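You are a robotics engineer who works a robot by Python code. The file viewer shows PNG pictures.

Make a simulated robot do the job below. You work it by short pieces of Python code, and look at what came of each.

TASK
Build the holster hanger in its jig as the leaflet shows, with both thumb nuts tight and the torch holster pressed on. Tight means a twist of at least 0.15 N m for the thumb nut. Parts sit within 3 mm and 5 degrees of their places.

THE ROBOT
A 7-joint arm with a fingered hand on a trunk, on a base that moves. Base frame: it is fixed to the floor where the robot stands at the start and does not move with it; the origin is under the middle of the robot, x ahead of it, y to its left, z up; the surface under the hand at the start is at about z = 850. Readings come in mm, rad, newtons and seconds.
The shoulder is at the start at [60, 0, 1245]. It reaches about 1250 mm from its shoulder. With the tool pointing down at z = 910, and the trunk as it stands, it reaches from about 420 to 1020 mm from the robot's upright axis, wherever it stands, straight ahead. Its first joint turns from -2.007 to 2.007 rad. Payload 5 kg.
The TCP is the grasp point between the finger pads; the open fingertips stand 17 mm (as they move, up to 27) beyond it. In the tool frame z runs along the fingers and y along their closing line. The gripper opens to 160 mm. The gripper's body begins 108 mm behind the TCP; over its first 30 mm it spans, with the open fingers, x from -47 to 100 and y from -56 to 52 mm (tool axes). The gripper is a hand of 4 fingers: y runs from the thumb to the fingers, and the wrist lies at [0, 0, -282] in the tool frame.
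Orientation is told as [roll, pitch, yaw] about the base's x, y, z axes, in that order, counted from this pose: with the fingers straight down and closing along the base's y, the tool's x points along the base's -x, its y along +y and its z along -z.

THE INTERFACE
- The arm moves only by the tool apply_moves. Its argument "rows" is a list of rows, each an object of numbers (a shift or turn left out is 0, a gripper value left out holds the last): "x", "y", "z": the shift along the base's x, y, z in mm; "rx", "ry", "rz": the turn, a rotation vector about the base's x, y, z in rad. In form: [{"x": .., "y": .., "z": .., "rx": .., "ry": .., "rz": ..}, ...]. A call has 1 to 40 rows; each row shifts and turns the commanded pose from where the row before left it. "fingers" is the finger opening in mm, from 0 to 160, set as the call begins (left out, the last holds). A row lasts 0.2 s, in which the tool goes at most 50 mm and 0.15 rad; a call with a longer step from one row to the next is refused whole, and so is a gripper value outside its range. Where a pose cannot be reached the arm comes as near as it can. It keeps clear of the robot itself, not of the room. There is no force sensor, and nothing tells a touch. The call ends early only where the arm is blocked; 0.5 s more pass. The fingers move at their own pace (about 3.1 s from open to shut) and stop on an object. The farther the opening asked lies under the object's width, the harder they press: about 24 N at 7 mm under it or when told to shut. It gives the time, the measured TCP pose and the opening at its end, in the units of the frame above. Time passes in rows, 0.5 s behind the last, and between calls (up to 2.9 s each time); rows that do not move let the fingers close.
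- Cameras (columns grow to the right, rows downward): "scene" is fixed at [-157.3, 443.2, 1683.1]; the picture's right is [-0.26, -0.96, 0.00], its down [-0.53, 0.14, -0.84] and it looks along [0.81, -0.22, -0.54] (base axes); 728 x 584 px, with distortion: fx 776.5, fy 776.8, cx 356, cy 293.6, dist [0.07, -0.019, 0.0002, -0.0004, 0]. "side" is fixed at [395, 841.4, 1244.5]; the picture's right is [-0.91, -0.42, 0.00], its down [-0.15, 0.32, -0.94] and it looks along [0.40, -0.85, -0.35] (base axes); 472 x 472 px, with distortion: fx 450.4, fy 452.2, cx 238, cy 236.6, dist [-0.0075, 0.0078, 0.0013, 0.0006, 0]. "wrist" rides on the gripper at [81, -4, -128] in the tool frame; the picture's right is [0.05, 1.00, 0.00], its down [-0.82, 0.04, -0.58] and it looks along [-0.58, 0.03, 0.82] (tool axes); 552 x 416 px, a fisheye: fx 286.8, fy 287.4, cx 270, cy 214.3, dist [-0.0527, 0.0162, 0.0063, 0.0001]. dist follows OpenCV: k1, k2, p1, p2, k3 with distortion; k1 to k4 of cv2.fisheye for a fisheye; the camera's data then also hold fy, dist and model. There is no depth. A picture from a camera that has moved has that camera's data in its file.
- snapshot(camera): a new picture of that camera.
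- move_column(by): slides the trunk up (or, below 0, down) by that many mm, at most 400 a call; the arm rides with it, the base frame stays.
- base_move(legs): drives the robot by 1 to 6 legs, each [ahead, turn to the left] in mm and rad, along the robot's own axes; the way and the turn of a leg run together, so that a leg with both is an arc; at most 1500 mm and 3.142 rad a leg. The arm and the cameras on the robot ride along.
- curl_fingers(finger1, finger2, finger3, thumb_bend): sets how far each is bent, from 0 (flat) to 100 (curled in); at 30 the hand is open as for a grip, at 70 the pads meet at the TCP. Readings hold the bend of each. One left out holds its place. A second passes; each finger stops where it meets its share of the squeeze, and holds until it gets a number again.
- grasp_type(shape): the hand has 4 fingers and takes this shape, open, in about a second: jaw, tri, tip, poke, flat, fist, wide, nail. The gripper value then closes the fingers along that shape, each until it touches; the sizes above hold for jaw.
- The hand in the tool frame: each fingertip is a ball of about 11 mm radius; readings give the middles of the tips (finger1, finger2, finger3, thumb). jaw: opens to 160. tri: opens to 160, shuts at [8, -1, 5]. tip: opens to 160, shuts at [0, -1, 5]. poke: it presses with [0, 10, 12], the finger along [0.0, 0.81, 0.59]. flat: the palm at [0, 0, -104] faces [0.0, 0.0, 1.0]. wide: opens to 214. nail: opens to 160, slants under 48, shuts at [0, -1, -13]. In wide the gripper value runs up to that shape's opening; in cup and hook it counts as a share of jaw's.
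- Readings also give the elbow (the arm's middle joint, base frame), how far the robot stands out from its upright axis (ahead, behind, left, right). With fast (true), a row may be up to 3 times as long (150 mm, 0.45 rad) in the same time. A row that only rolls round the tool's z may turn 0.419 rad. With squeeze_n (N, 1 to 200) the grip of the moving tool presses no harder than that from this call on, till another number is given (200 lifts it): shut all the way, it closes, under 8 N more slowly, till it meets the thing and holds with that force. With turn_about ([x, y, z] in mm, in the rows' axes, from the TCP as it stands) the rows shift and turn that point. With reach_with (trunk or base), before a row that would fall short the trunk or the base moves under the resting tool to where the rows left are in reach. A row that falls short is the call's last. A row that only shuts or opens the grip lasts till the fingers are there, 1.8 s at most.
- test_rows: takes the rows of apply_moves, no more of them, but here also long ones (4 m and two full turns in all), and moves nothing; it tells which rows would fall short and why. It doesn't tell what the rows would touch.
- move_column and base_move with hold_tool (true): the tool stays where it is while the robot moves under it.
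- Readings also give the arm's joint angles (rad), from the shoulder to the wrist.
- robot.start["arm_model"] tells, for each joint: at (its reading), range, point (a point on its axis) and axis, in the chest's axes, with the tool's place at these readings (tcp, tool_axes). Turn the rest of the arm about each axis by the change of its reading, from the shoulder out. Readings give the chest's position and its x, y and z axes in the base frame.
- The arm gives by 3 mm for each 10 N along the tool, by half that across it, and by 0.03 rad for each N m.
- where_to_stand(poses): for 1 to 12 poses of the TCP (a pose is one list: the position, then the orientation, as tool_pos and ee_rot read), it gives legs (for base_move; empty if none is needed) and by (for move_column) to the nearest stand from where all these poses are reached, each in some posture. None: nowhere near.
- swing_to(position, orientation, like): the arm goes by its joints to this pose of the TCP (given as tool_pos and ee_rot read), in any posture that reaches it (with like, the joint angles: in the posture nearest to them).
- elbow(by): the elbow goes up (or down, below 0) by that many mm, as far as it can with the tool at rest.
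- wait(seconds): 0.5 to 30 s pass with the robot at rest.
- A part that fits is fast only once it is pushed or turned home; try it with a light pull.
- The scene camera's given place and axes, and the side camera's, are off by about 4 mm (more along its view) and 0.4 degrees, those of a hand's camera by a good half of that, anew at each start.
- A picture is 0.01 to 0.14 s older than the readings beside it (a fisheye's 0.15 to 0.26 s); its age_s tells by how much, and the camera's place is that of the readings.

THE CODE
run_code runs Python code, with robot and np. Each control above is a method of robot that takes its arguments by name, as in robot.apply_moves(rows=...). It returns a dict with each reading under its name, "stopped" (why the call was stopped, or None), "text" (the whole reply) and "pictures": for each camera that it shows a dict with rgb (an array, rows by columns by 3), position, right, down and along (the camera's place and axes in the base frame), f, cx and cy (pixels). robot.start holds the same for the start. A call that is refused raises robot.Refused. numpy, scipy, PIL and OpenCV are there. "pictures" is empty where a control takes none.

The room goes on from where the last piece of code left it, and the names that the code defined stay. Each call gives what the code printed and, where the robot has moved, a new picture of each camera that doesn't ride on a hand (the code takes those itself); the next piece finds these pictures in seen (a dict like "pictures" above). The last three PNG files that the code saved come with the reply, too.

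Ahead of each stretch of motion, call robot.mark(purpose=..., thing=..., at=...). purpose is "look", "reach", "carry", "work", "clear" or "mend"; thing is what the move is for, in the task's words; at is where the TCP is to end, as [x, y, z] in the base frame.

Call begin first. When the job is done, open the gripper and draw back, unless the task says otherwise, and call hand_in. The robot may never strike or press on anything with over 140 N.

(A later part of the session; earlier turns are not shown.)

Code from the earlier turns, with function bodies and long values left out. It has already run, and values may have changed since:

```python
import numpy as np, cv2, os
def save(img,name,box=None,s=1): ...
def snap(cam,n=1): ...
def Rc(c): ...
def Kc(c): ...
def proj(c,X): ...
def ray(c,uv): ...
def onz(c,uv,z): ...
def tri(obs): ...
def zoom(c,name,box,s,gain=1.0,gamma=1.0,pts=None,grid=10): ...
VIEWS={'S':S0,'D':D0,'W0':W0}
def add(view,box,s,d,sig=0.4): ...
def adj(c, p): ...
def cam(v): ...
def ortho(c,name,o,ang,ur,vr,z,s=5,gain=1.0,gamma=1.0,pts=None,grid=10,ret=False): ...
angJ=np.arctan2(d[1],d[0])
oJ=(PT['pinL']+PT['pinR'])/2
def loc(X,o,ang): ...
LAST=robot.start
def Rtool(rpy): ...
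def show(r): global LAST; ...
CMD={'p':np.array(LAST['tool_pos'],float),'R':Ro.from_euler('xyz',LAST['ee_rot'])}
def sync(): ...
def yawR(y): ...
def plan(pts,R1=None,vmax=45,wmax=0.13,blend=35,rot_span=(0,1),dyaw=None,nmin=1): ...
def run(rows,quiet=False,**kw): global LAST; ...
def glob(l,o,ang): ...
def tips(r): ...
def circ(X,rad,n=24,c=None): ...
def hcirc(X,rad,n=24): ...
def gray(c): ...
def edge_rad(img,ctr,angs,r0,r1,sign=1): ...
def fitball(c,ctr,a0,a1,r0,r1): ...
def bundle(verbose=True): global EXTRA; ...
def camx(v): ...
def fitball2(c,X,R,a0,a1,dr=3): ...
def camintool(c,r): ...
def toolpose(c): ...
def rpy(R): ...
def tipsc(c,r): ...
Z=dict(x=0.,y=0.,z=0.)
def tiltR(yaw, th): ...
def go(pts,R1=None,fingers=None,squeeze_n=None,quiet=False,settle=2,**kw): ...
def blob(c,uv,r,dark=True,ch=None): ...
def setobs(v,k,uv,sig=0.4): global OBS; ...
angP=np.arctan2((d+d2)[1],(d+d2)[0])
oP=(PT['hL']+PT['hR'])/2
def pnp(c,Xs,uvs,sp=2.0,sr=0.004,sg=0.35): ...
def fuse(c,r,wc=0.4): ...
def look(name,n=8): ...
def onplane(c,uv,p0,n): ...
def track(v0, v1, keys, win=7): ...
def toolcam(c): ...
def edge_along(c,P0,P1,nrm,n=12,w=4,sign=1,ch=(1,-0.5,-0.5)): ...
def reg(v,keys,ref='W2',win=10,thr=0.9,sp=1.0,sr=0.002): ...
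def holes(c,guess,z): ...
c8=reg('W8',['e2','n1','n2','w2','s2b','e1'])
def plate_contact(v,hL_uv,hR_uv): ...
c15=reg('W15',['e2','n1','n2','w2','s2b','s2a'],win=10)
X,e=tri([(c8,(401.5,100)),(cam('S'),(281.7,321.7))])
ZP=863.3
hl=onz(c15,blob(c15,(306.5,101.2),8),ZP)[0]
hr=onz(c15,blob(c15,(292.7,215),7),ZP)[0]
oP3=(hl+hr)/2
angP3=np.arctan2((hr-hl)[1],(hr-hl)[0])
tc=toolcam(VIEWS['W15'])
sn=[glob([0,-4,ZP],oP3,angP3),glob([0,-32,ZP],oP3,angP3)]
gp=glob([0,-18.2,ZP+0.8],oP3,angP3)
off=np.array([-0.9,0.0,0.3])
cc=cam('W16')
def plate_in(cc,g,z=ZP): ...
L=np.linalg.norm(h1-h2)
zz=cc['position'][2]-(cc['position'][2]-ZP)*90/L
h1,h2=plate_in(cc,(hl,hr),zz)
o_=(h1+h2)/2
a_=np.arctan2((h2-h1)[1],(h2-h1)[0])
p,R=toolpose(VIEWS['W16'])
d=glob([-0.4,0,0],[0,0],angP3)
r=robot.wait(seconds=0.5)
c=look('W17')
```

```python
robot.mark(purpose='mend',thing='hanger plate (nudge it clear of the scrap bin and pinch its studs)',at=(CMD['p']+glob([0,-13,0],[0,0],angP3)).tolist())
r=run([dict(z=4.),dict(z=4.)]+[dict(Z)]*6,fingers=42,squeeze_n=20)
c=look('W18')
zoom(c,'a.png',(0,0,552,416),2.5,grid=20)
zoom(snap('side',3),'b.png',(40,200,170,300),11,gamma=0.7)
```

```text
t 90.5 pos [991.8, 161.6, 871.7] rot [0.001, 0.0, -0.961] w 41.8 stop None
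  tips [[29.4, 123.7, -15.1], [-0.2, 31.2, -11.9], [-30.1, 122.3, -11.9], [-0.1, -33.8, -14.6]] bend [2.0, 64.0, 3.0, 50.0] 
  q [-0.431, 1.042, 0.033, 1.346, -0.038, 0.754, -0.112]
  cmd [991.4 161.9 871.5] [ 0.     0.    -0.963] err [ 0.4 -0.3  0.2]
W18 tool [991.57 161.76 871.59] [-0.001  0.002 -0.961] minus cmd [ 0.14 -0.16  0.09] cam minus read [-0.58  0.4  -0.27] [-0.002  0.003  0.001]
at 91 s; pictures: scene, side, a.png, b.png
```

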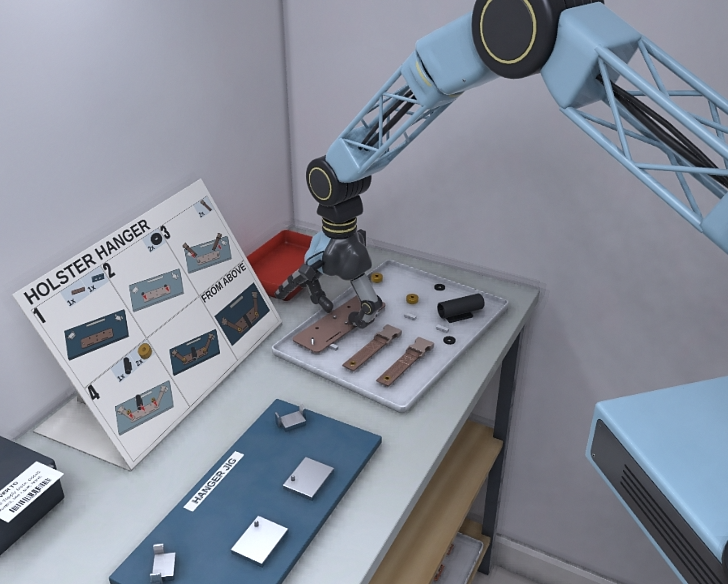

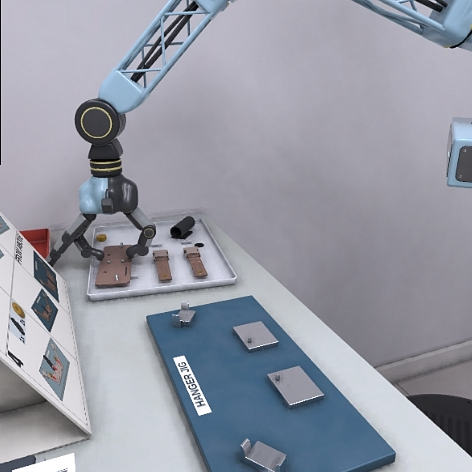

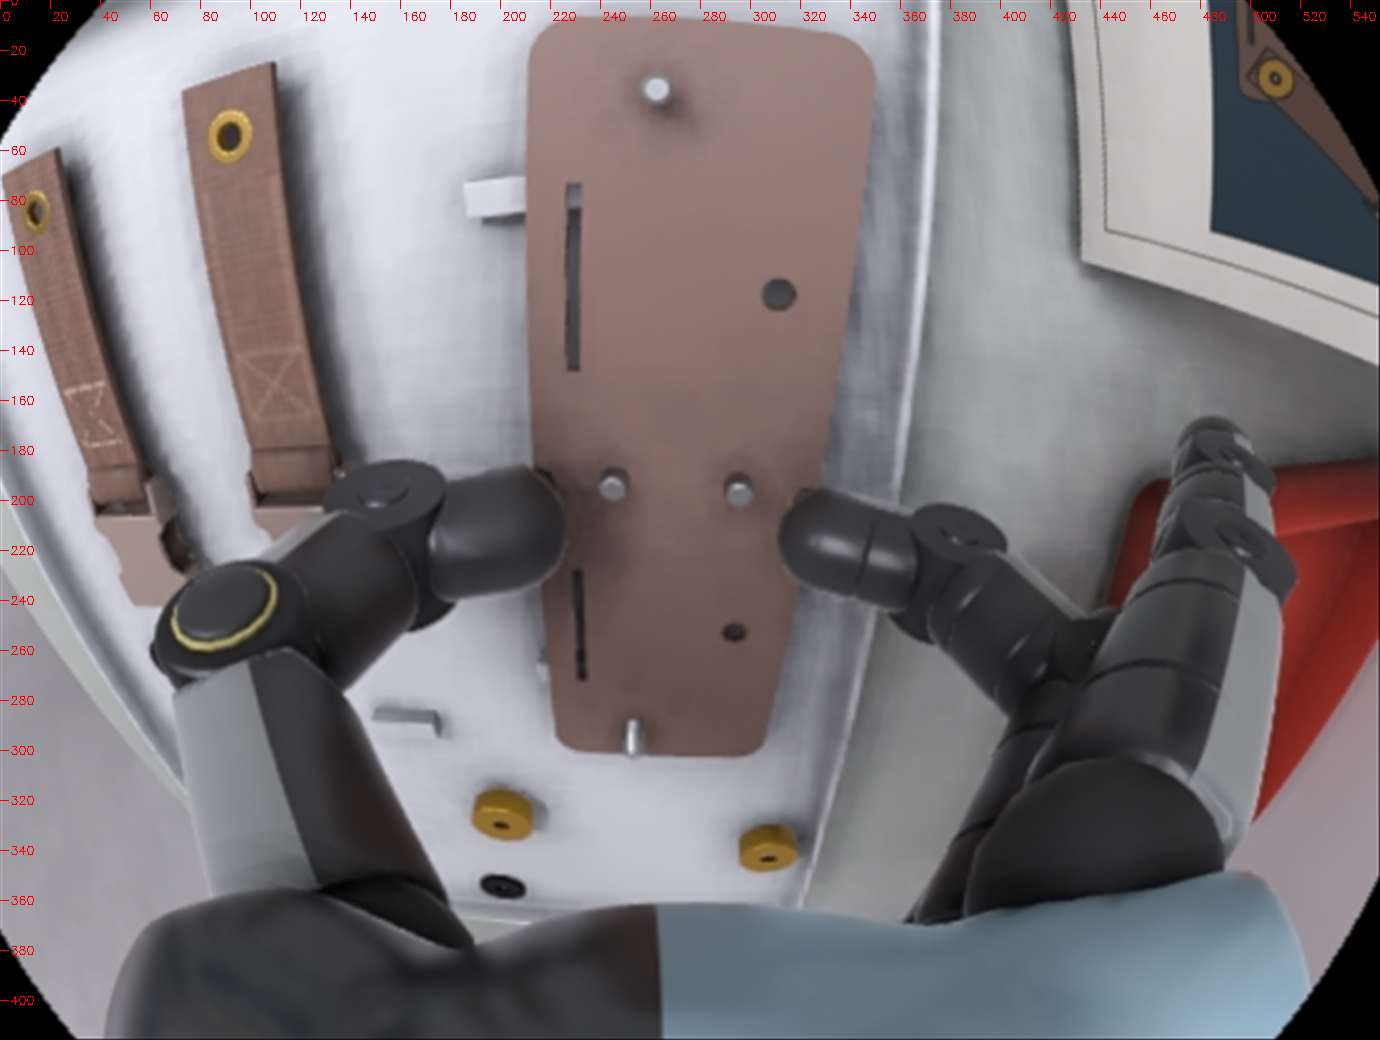

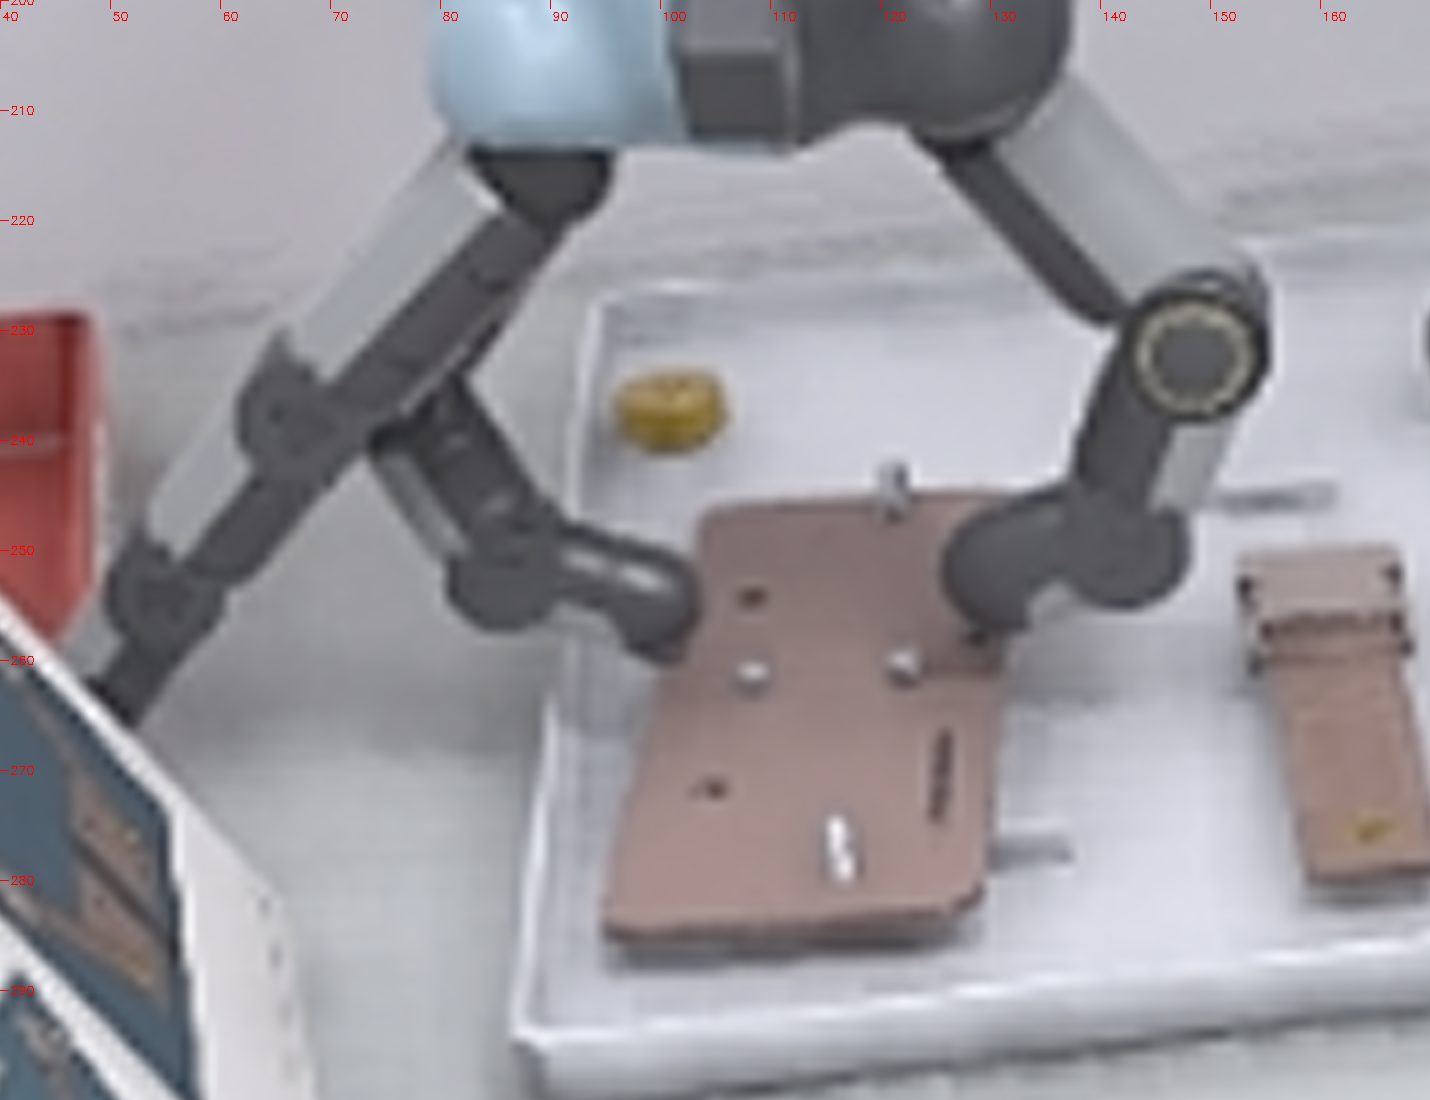

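```python
D18=snap('side',8);cD=cam(D18);p,R=toolpose(VIEWS['W18']);T=tipsc(VIEWS['W18'],LAST)
sn=[glob([0,-4,ZP],oP3,angP3),glob([0,-32,ZP],oP3,angP3)]
pts=[proj(cD,circ(T[1],10.1,n=16,c=cD)),proj(cD,circ(T[3],12.3,n=16,c=cD))]+[proj(cD,[s+[0,0,4.5],s]) for s in sn]
zoom(cD,'a.png',(85,238,145,270),26,gamma=0.55,pts=np.vstack(pts))
for nm,uv in (('f',(101,260.3)),('t',(128.3,258.4))):
    print(nm,[((onplane(cD,uv,p+R[:,0]*x,R[:,0])-p)@R).round(1) for x in(0,3,6)])
S18=snap('scene',8);cS=cam(S18)
zoom(cS,'b.png',(270,265,390,345),13,gamma=0.55,pts=np.vstack([proj(cS,circ(T[i],rr_,n=12,c=cS)) for i,rr_ in enumerate((10,10,10,12.3))]))
```

```text
f [array([-0. , 28.2,  1.6]), array([ 3. , 27.8,  0.3]), array([ 6. , 27.4, -0.9])]
t [array([  0. , -27.2,   1.6]), array([  3. , -27.4,   0.4]), array([  6. , -27.6,  -0.9])]
at 91 s; pictures: a.png, b.png
```

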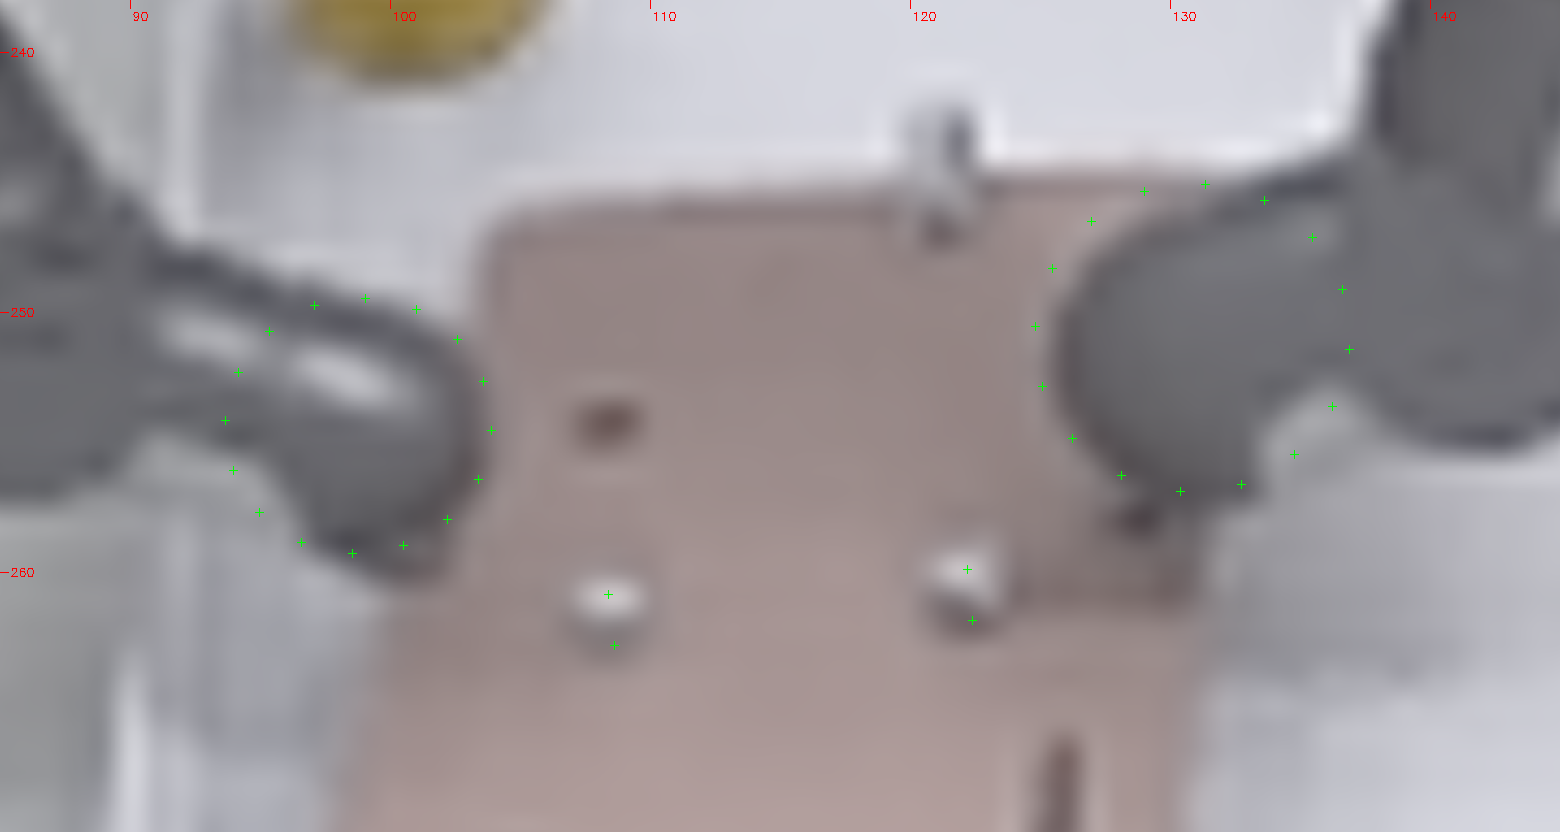

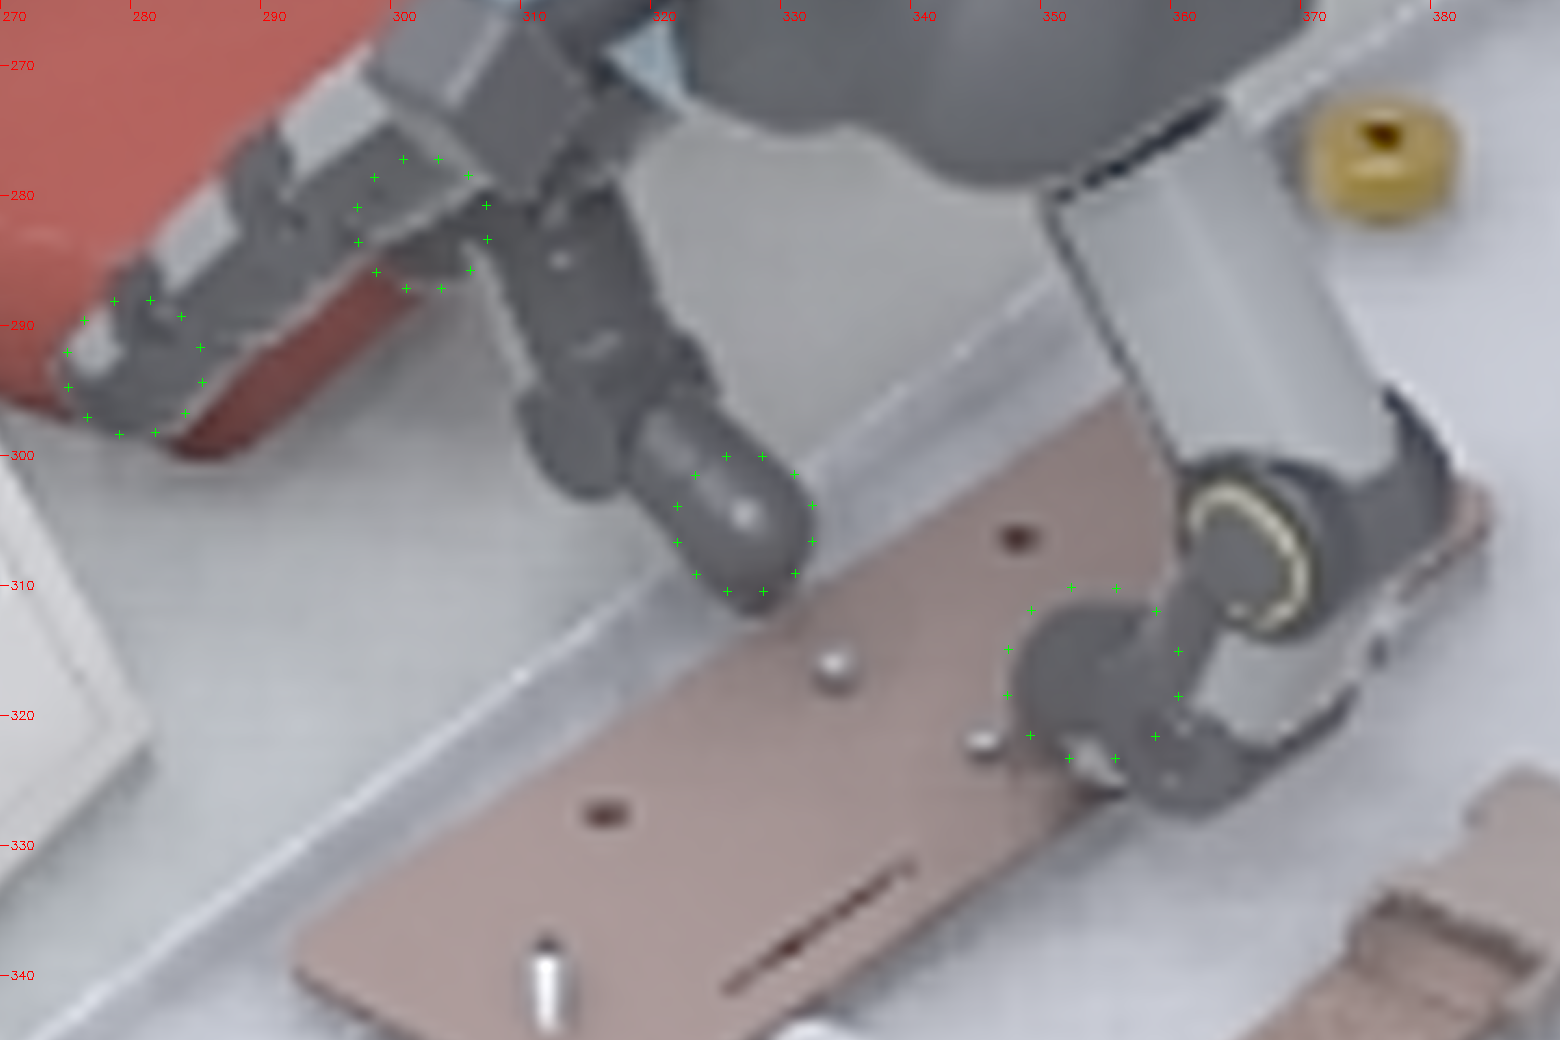

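```python
p0=CMD['p'].copy()
d=glob([-0.5,-8,0],[0,0],angP3)
r=go([p0+d+[0,0,-2],p0+d+[0,0,-6.7]],vmax=5,blend=3,settle=0,quiet=True)
r=run([dict(Z)]*3,fingers=30,squeeze_n=12)
c=look('W19')
zoom(c,'a.png',(140,90,400,300),5.5,grid=20,gamma=0.7)
zoom(snap('side',3),'b.png',(40,200,170,300),11,gamma=0.7)
```

```text
t 93.5 pos [984.9, 158.2, 865.5] rot [0.001, 0.0, -0.961] w 29.3 stop None
  tips [[30.0, 123.7, -12.6], [0.4, 27.8, -11.2], [-30.5, 125.2, -14.7], [-0.4, -28.1, -14.4]] bend [2.0, 67.0, 1.0, 53.0] 
  q [-0.445, 1.038, 0.012, 1.374, -0.012, 0.73, -0.129]
  cmd [984.6 157.8 864.8] [ 0.     0.    -0.963] err [0.3 0.4 0.7]
W19 tool [984.09 158.05 865.19] [ 0.     0.001 -0.961] minus cmd [-0.5   0.3   0.39] cam minus read [-2.03 -0.37 -0.78] [-0.001  0.001 -0.001]
at 93 s; pictures: scene, side, a.png, b.png
```

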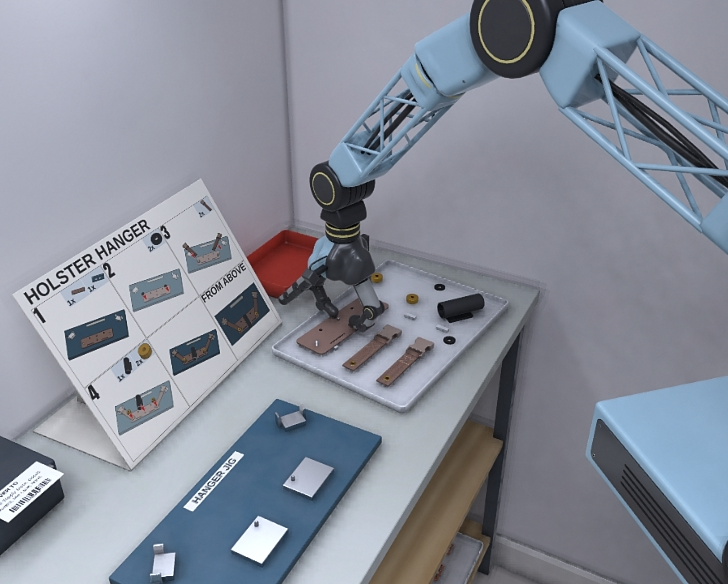

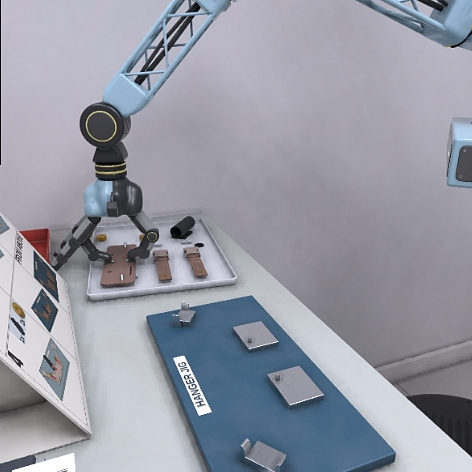

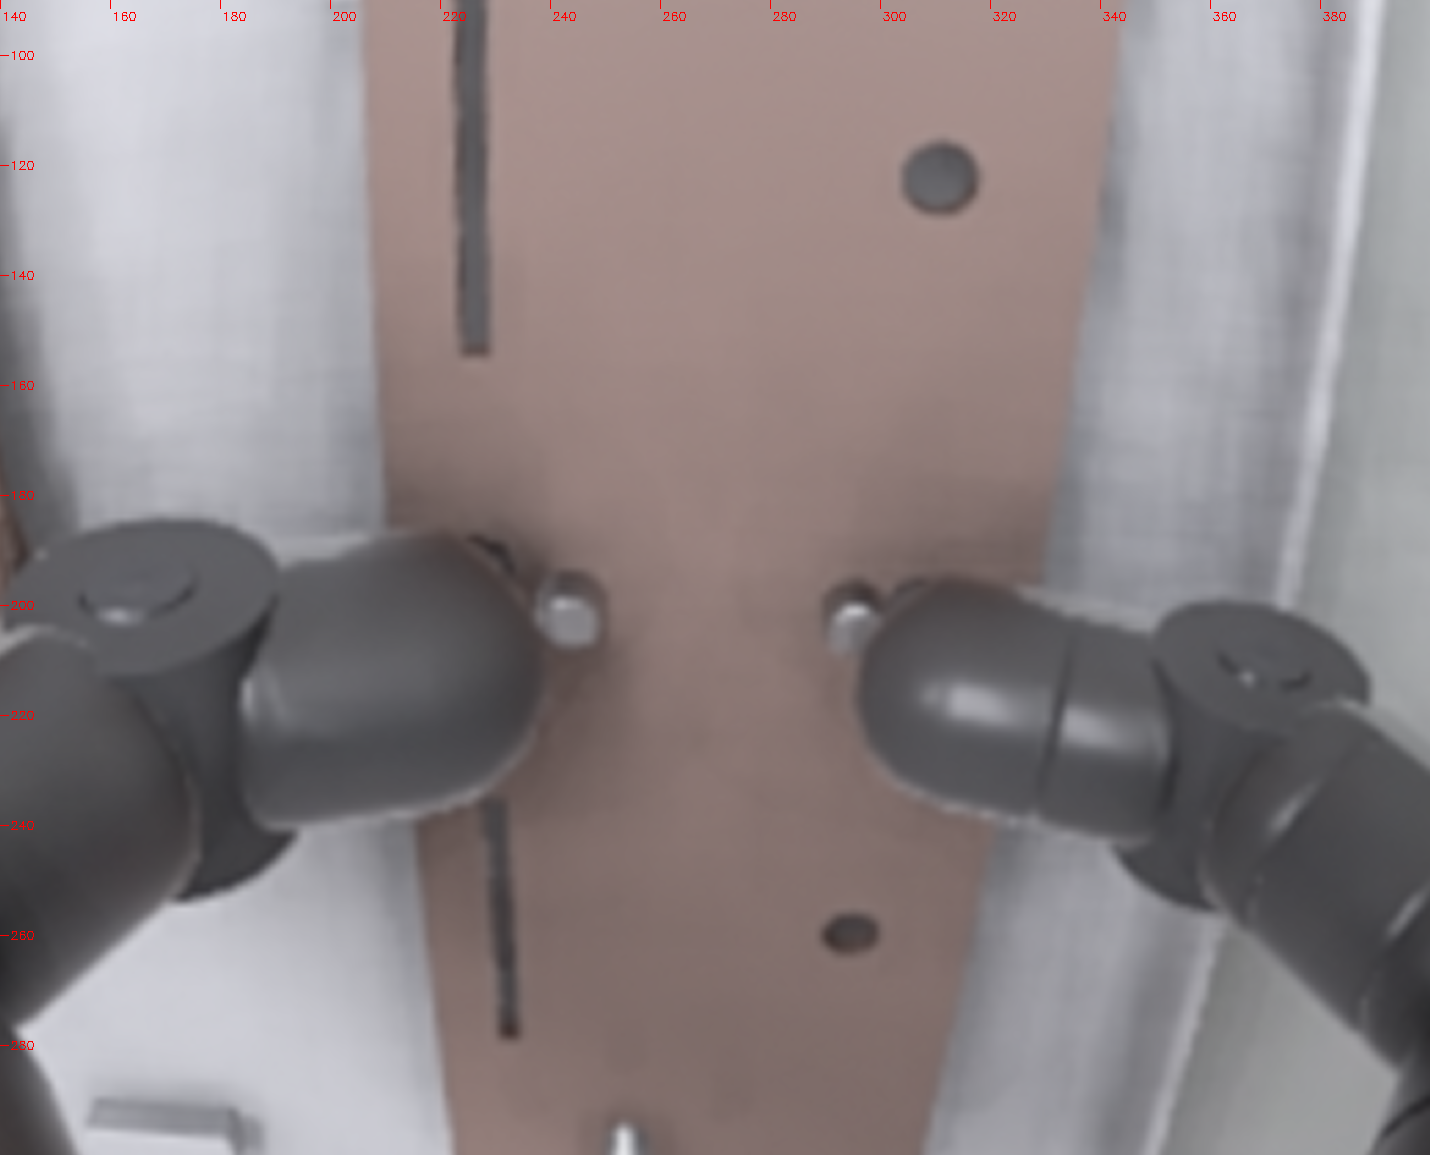

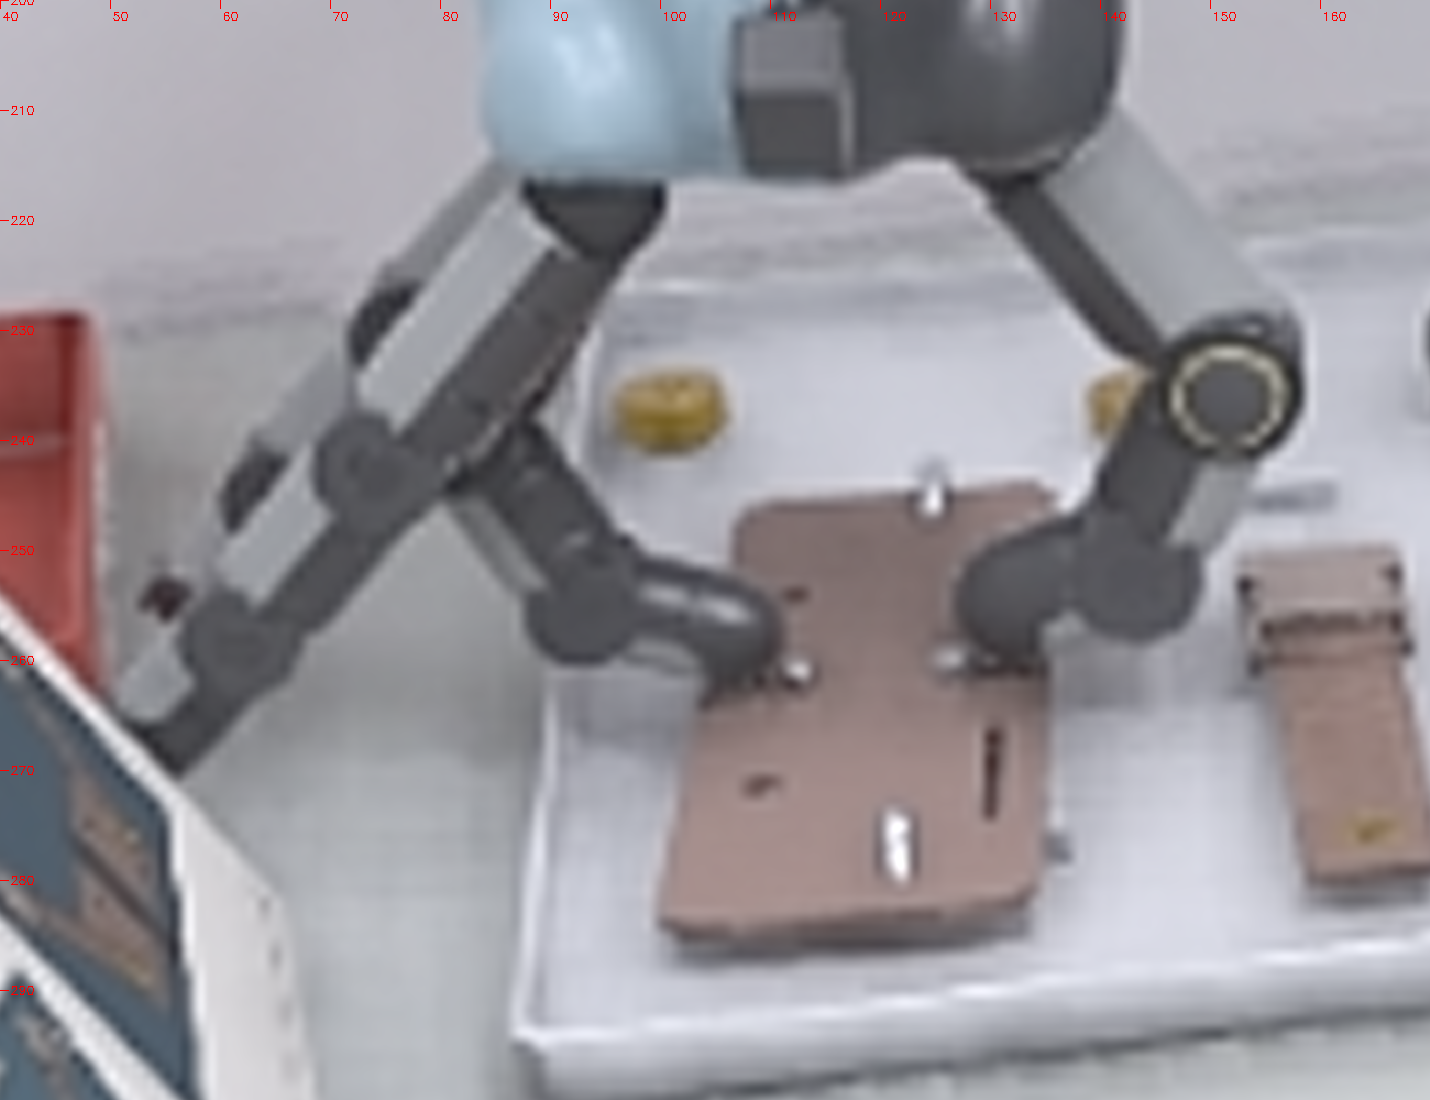

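```python
r=run([dict(z=-1.3),dict(z=-1.0),dict(Z)])
r=run([dict(Z)]*3,fingers=14,squeeze_n=8)
c=look('W20')
zoom(c,'a.png',(170,150,370,270),7.5,grid=20,gamma=0.7)
zoom(snap('side',3),'b.png',(80,230,160,295),18,gamma=0.6)
```

```text
t 94.2 pos [983.4, 158.8, 864.2] rot [0.001, 0.0, -0.961] w 31.3 stop None
  tips [[30.6, 121.7, -12.8], [-0.4, 25.5, -11.7], [-30.5, 125.2, -14.7], [-0.4, -28.1, -14.4]] bend [3.0, 67.0, 1.0, 53.0] 
  q [-0.445, 1.042, 0.012, 1.372, -0.012, 0.73, -0.127]
  cmd [984.6 157.8 862.5] [ 0.     0.    -0.963] err [-1.2  1.   1.7]
t 95.6 pos [983.6, 159.0, 864.0] rot [0.001, 0.0, -0.961] w 26.5 stop None
  tips [[30.4, 107.7, -1.3], [-0.7, 24.1, -11.1], [-29.6, 107.6, -2.5], [-1.0, -26.1, -13.9]] bend [15.0, 69.0, 15.0, 53.0] 
  q [-0.445, 1.042, 0.012, 1.372, -0.012, 0.73, -0.127]
  cmd [984.6 157.8 862.5] [ 0.     0.    -0.963] err [-1.   1.2  1.5]
W20 tool [983.29 158.85 863.59] [-0.     0.001 -0.961] minus cmd [-1.3   1.09  1.09] cam minus read [-0.78 -0.39 -1.04] [-0.002  0.002 -0.   ]
at 96 s; pictures: scene, side, a.png, b.png
```

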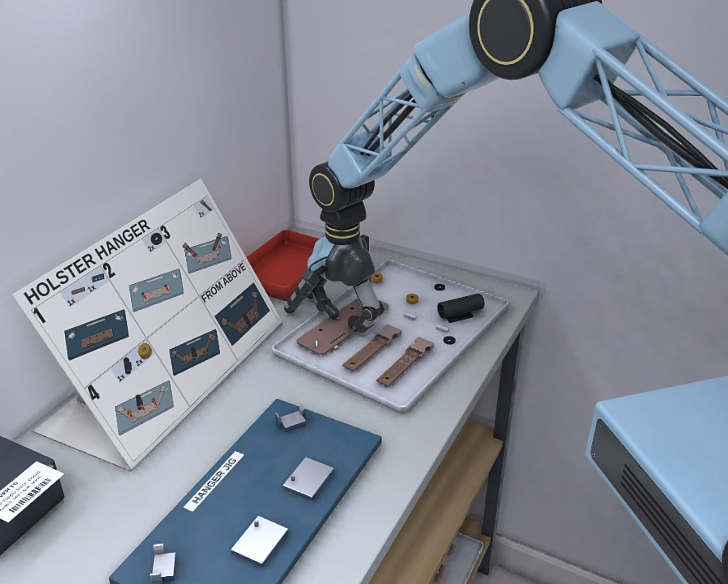

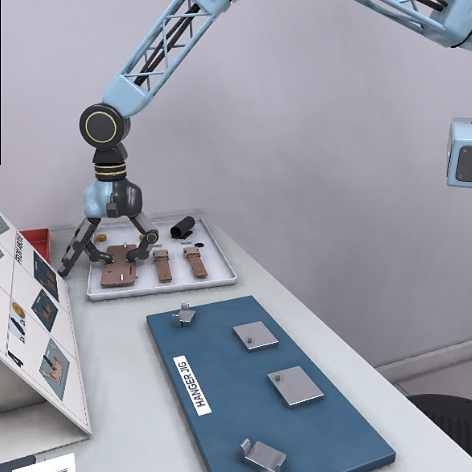

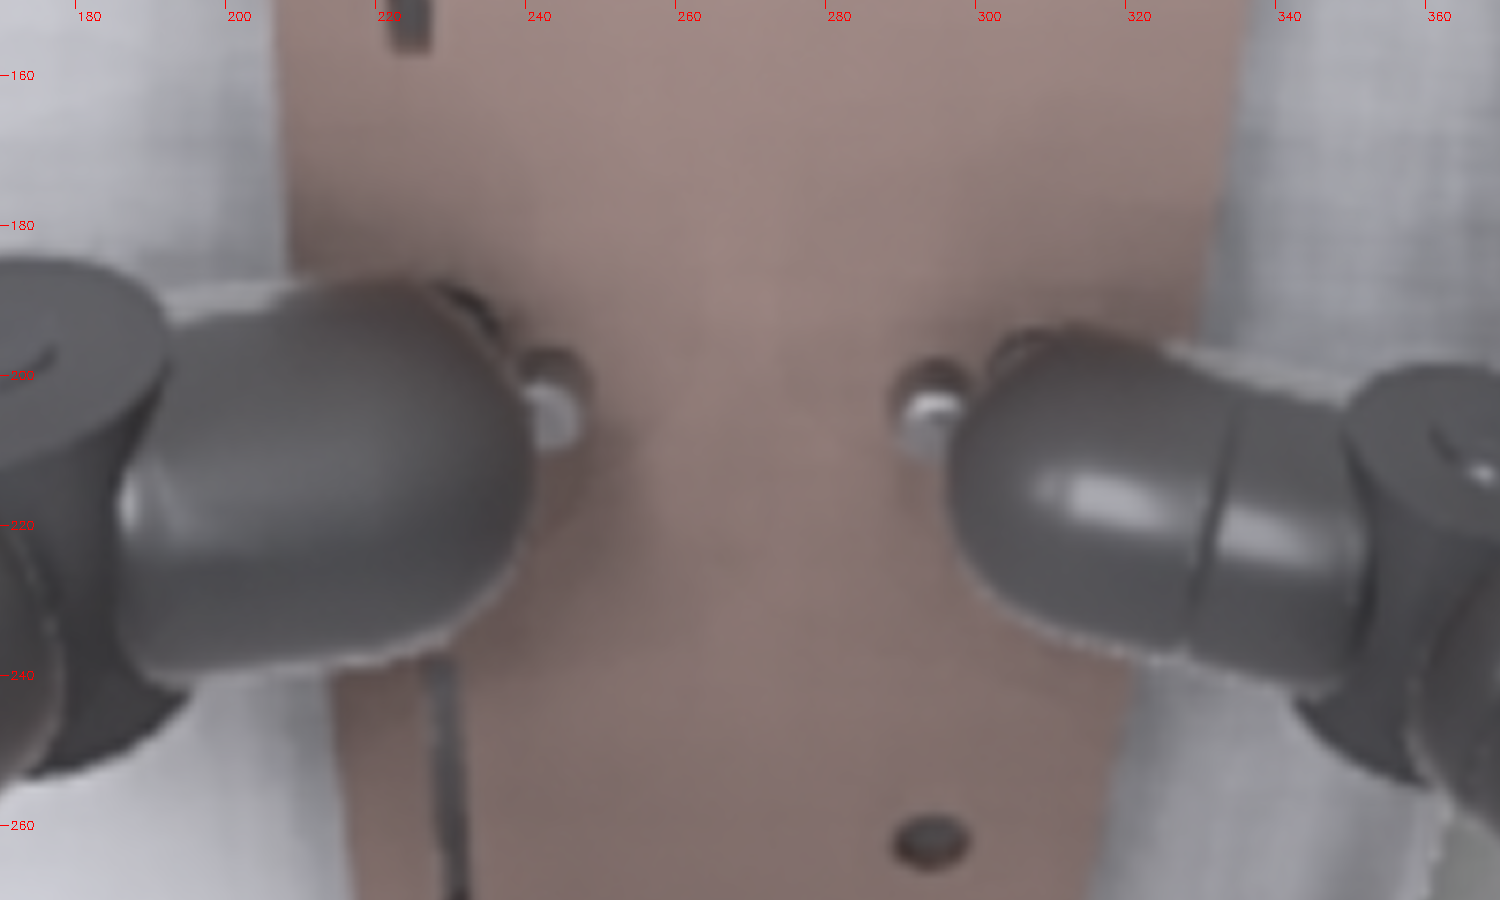

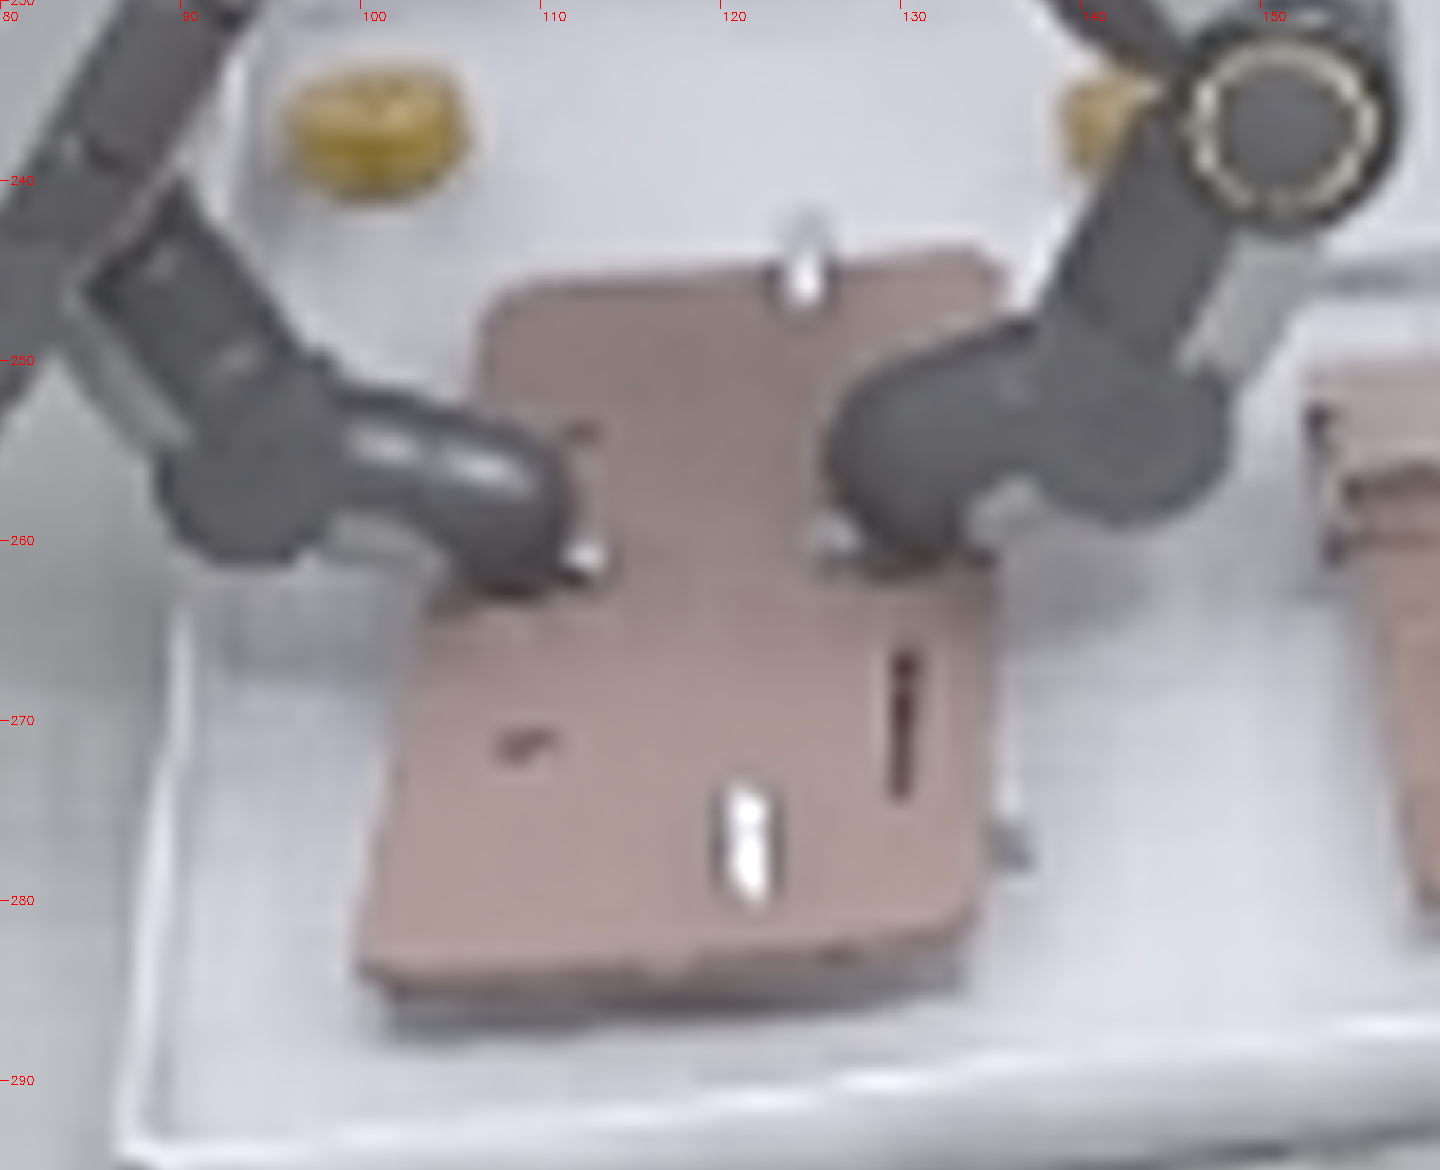

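```python
robot.mark(purpose='carry',thing='hanger plate',at=glob([0,-18,876],oJ,angJ).tolist())
r=run([dict(z=3.),dict(z=6.),dict(z=7.),dict(z=5.),dict(z=2.)])
c=look('W21')
zoom(c,'a.png',(0,0,552,416),2.5,grid=20)
zoom(snap('side',3),'b.png',(70,210,180,300),12,gamma=0.7)
```

```text
t 97.1 pos [984.7, 158.4, 886.7] rot [0.001, 0.0, -0.961] w 15.9 stop None
  tips [[30.5, 120.6, -10.7], [-0.2, 16.9, -12.0], [-30.2, 120.0, -11.4], [-0.1, -22.0, -13.8]] bend [5.0, 72.0, 6.0, 56.0] 
  q [-0.443, 1.009, 0.014, 1.381, -0.012, 0.752, -0.127]
  cmd [984.6 157.8 885.5] [ 0.     0.    -0.963] err [0.1 0.6 1.2]
W21 tool [984.02 158.39 886.43] [ 0.     0.002 -0.961] minus cmd [-0.57  0.63  0.93] cam minus read [-1.71 -0.04 -0.67] [-0.001  0.003  0.   ]
at 97 s; pictures: scene, side, a.png, b.png
```

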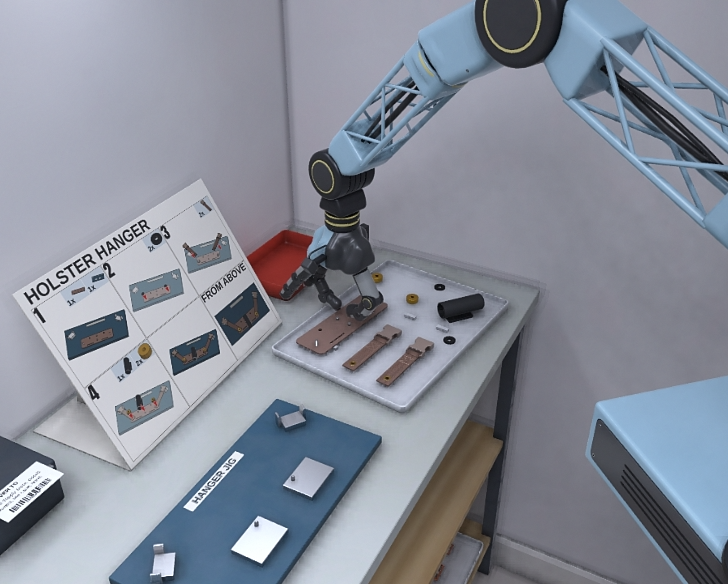

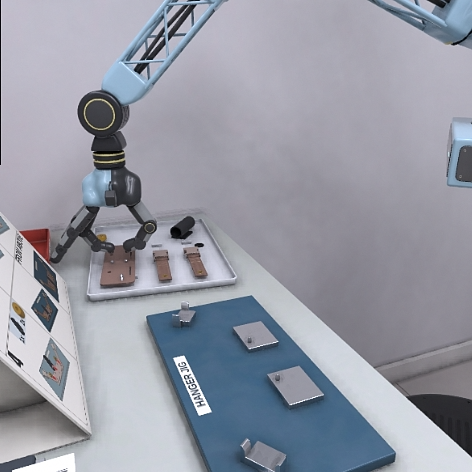

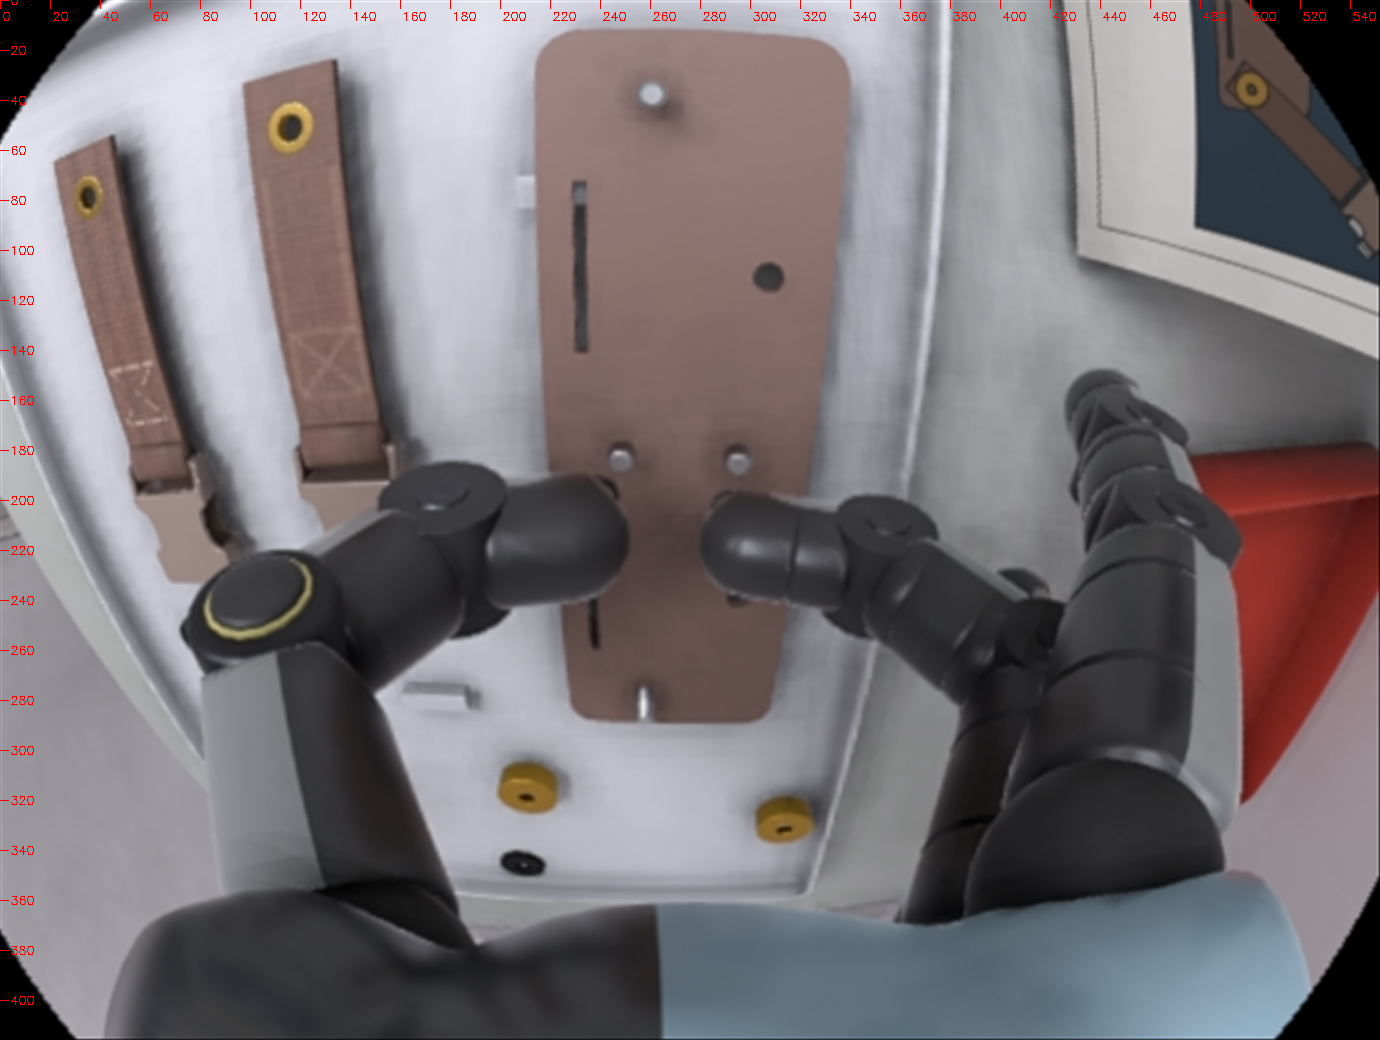

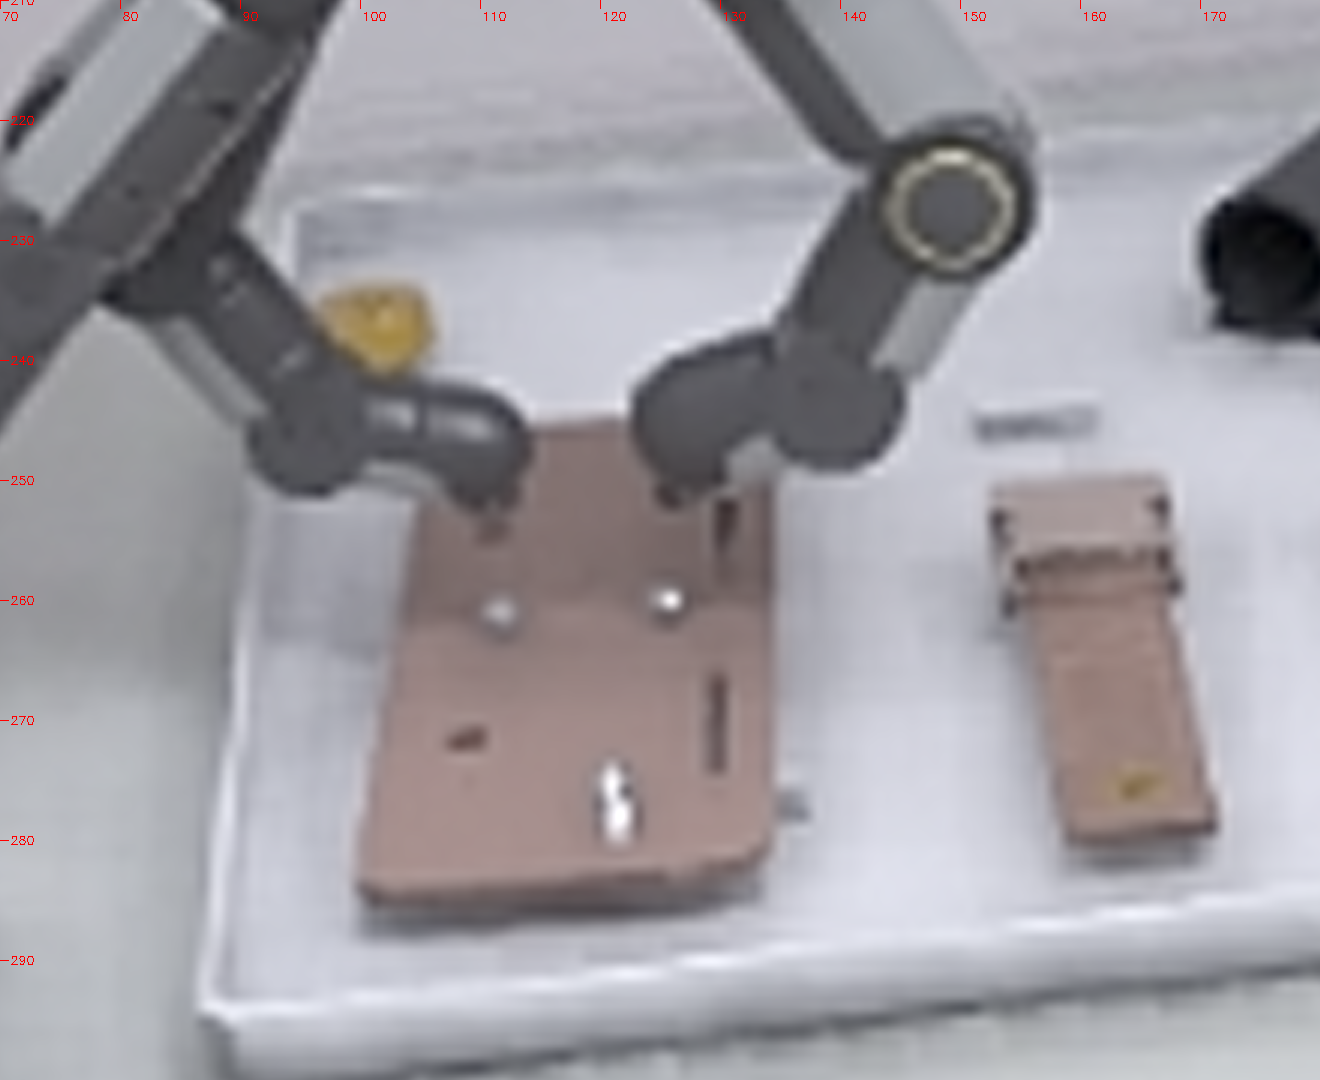

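```python
robot.mark(purpose='mend',thing='hanger plate (slid off the nails; hook the nails under its edges)',at=(CMD['p']+[0,0,-27]).tolist())
r=run([dict(z=4.),dict(z=3.)]+[dict(Z)]*5,fingers=58,squeeze_n=20)
c=look('W22')
zoom(c,'a.png',(120,130,420,300),5,grid=20,gamma=0.7)
D22=snap('side',4)
zoom(D22,'b.png',(70,205,180,295),14,gamma=0.7)
```

```text
t 98.6 pos [984.9, 158.5, 892.0] rot [0.001, 0.0, -0.961] w 56.6 stop None
  tips [[30.1, 124.4, -15.0], [0.8, 39.0, -3.4], [-30.1, 124.6, -14.4], [0.1, -41.5, -7.4]] bend [2.0, 58.0, 1.0, 43.0] 
  q [-0.445, 1.0, 0.014, 1.384, -0.012, 0.759, -0.127]
  cmd [984.6 157.8 892.5] [ 0.     0.    -0.963] err [ 0.3  0.7 -0.5]
W22 tool [984.87 158.91 892.09] [-0.001  0.001 -0.96 ] minus cmd [ 0.29  1.16 -0.41] cam minus read [-0.07  1.02  0.22] [-0.003  0.002  0.001]
at 99 s; pictures: scene, side, a.png, b.png
```

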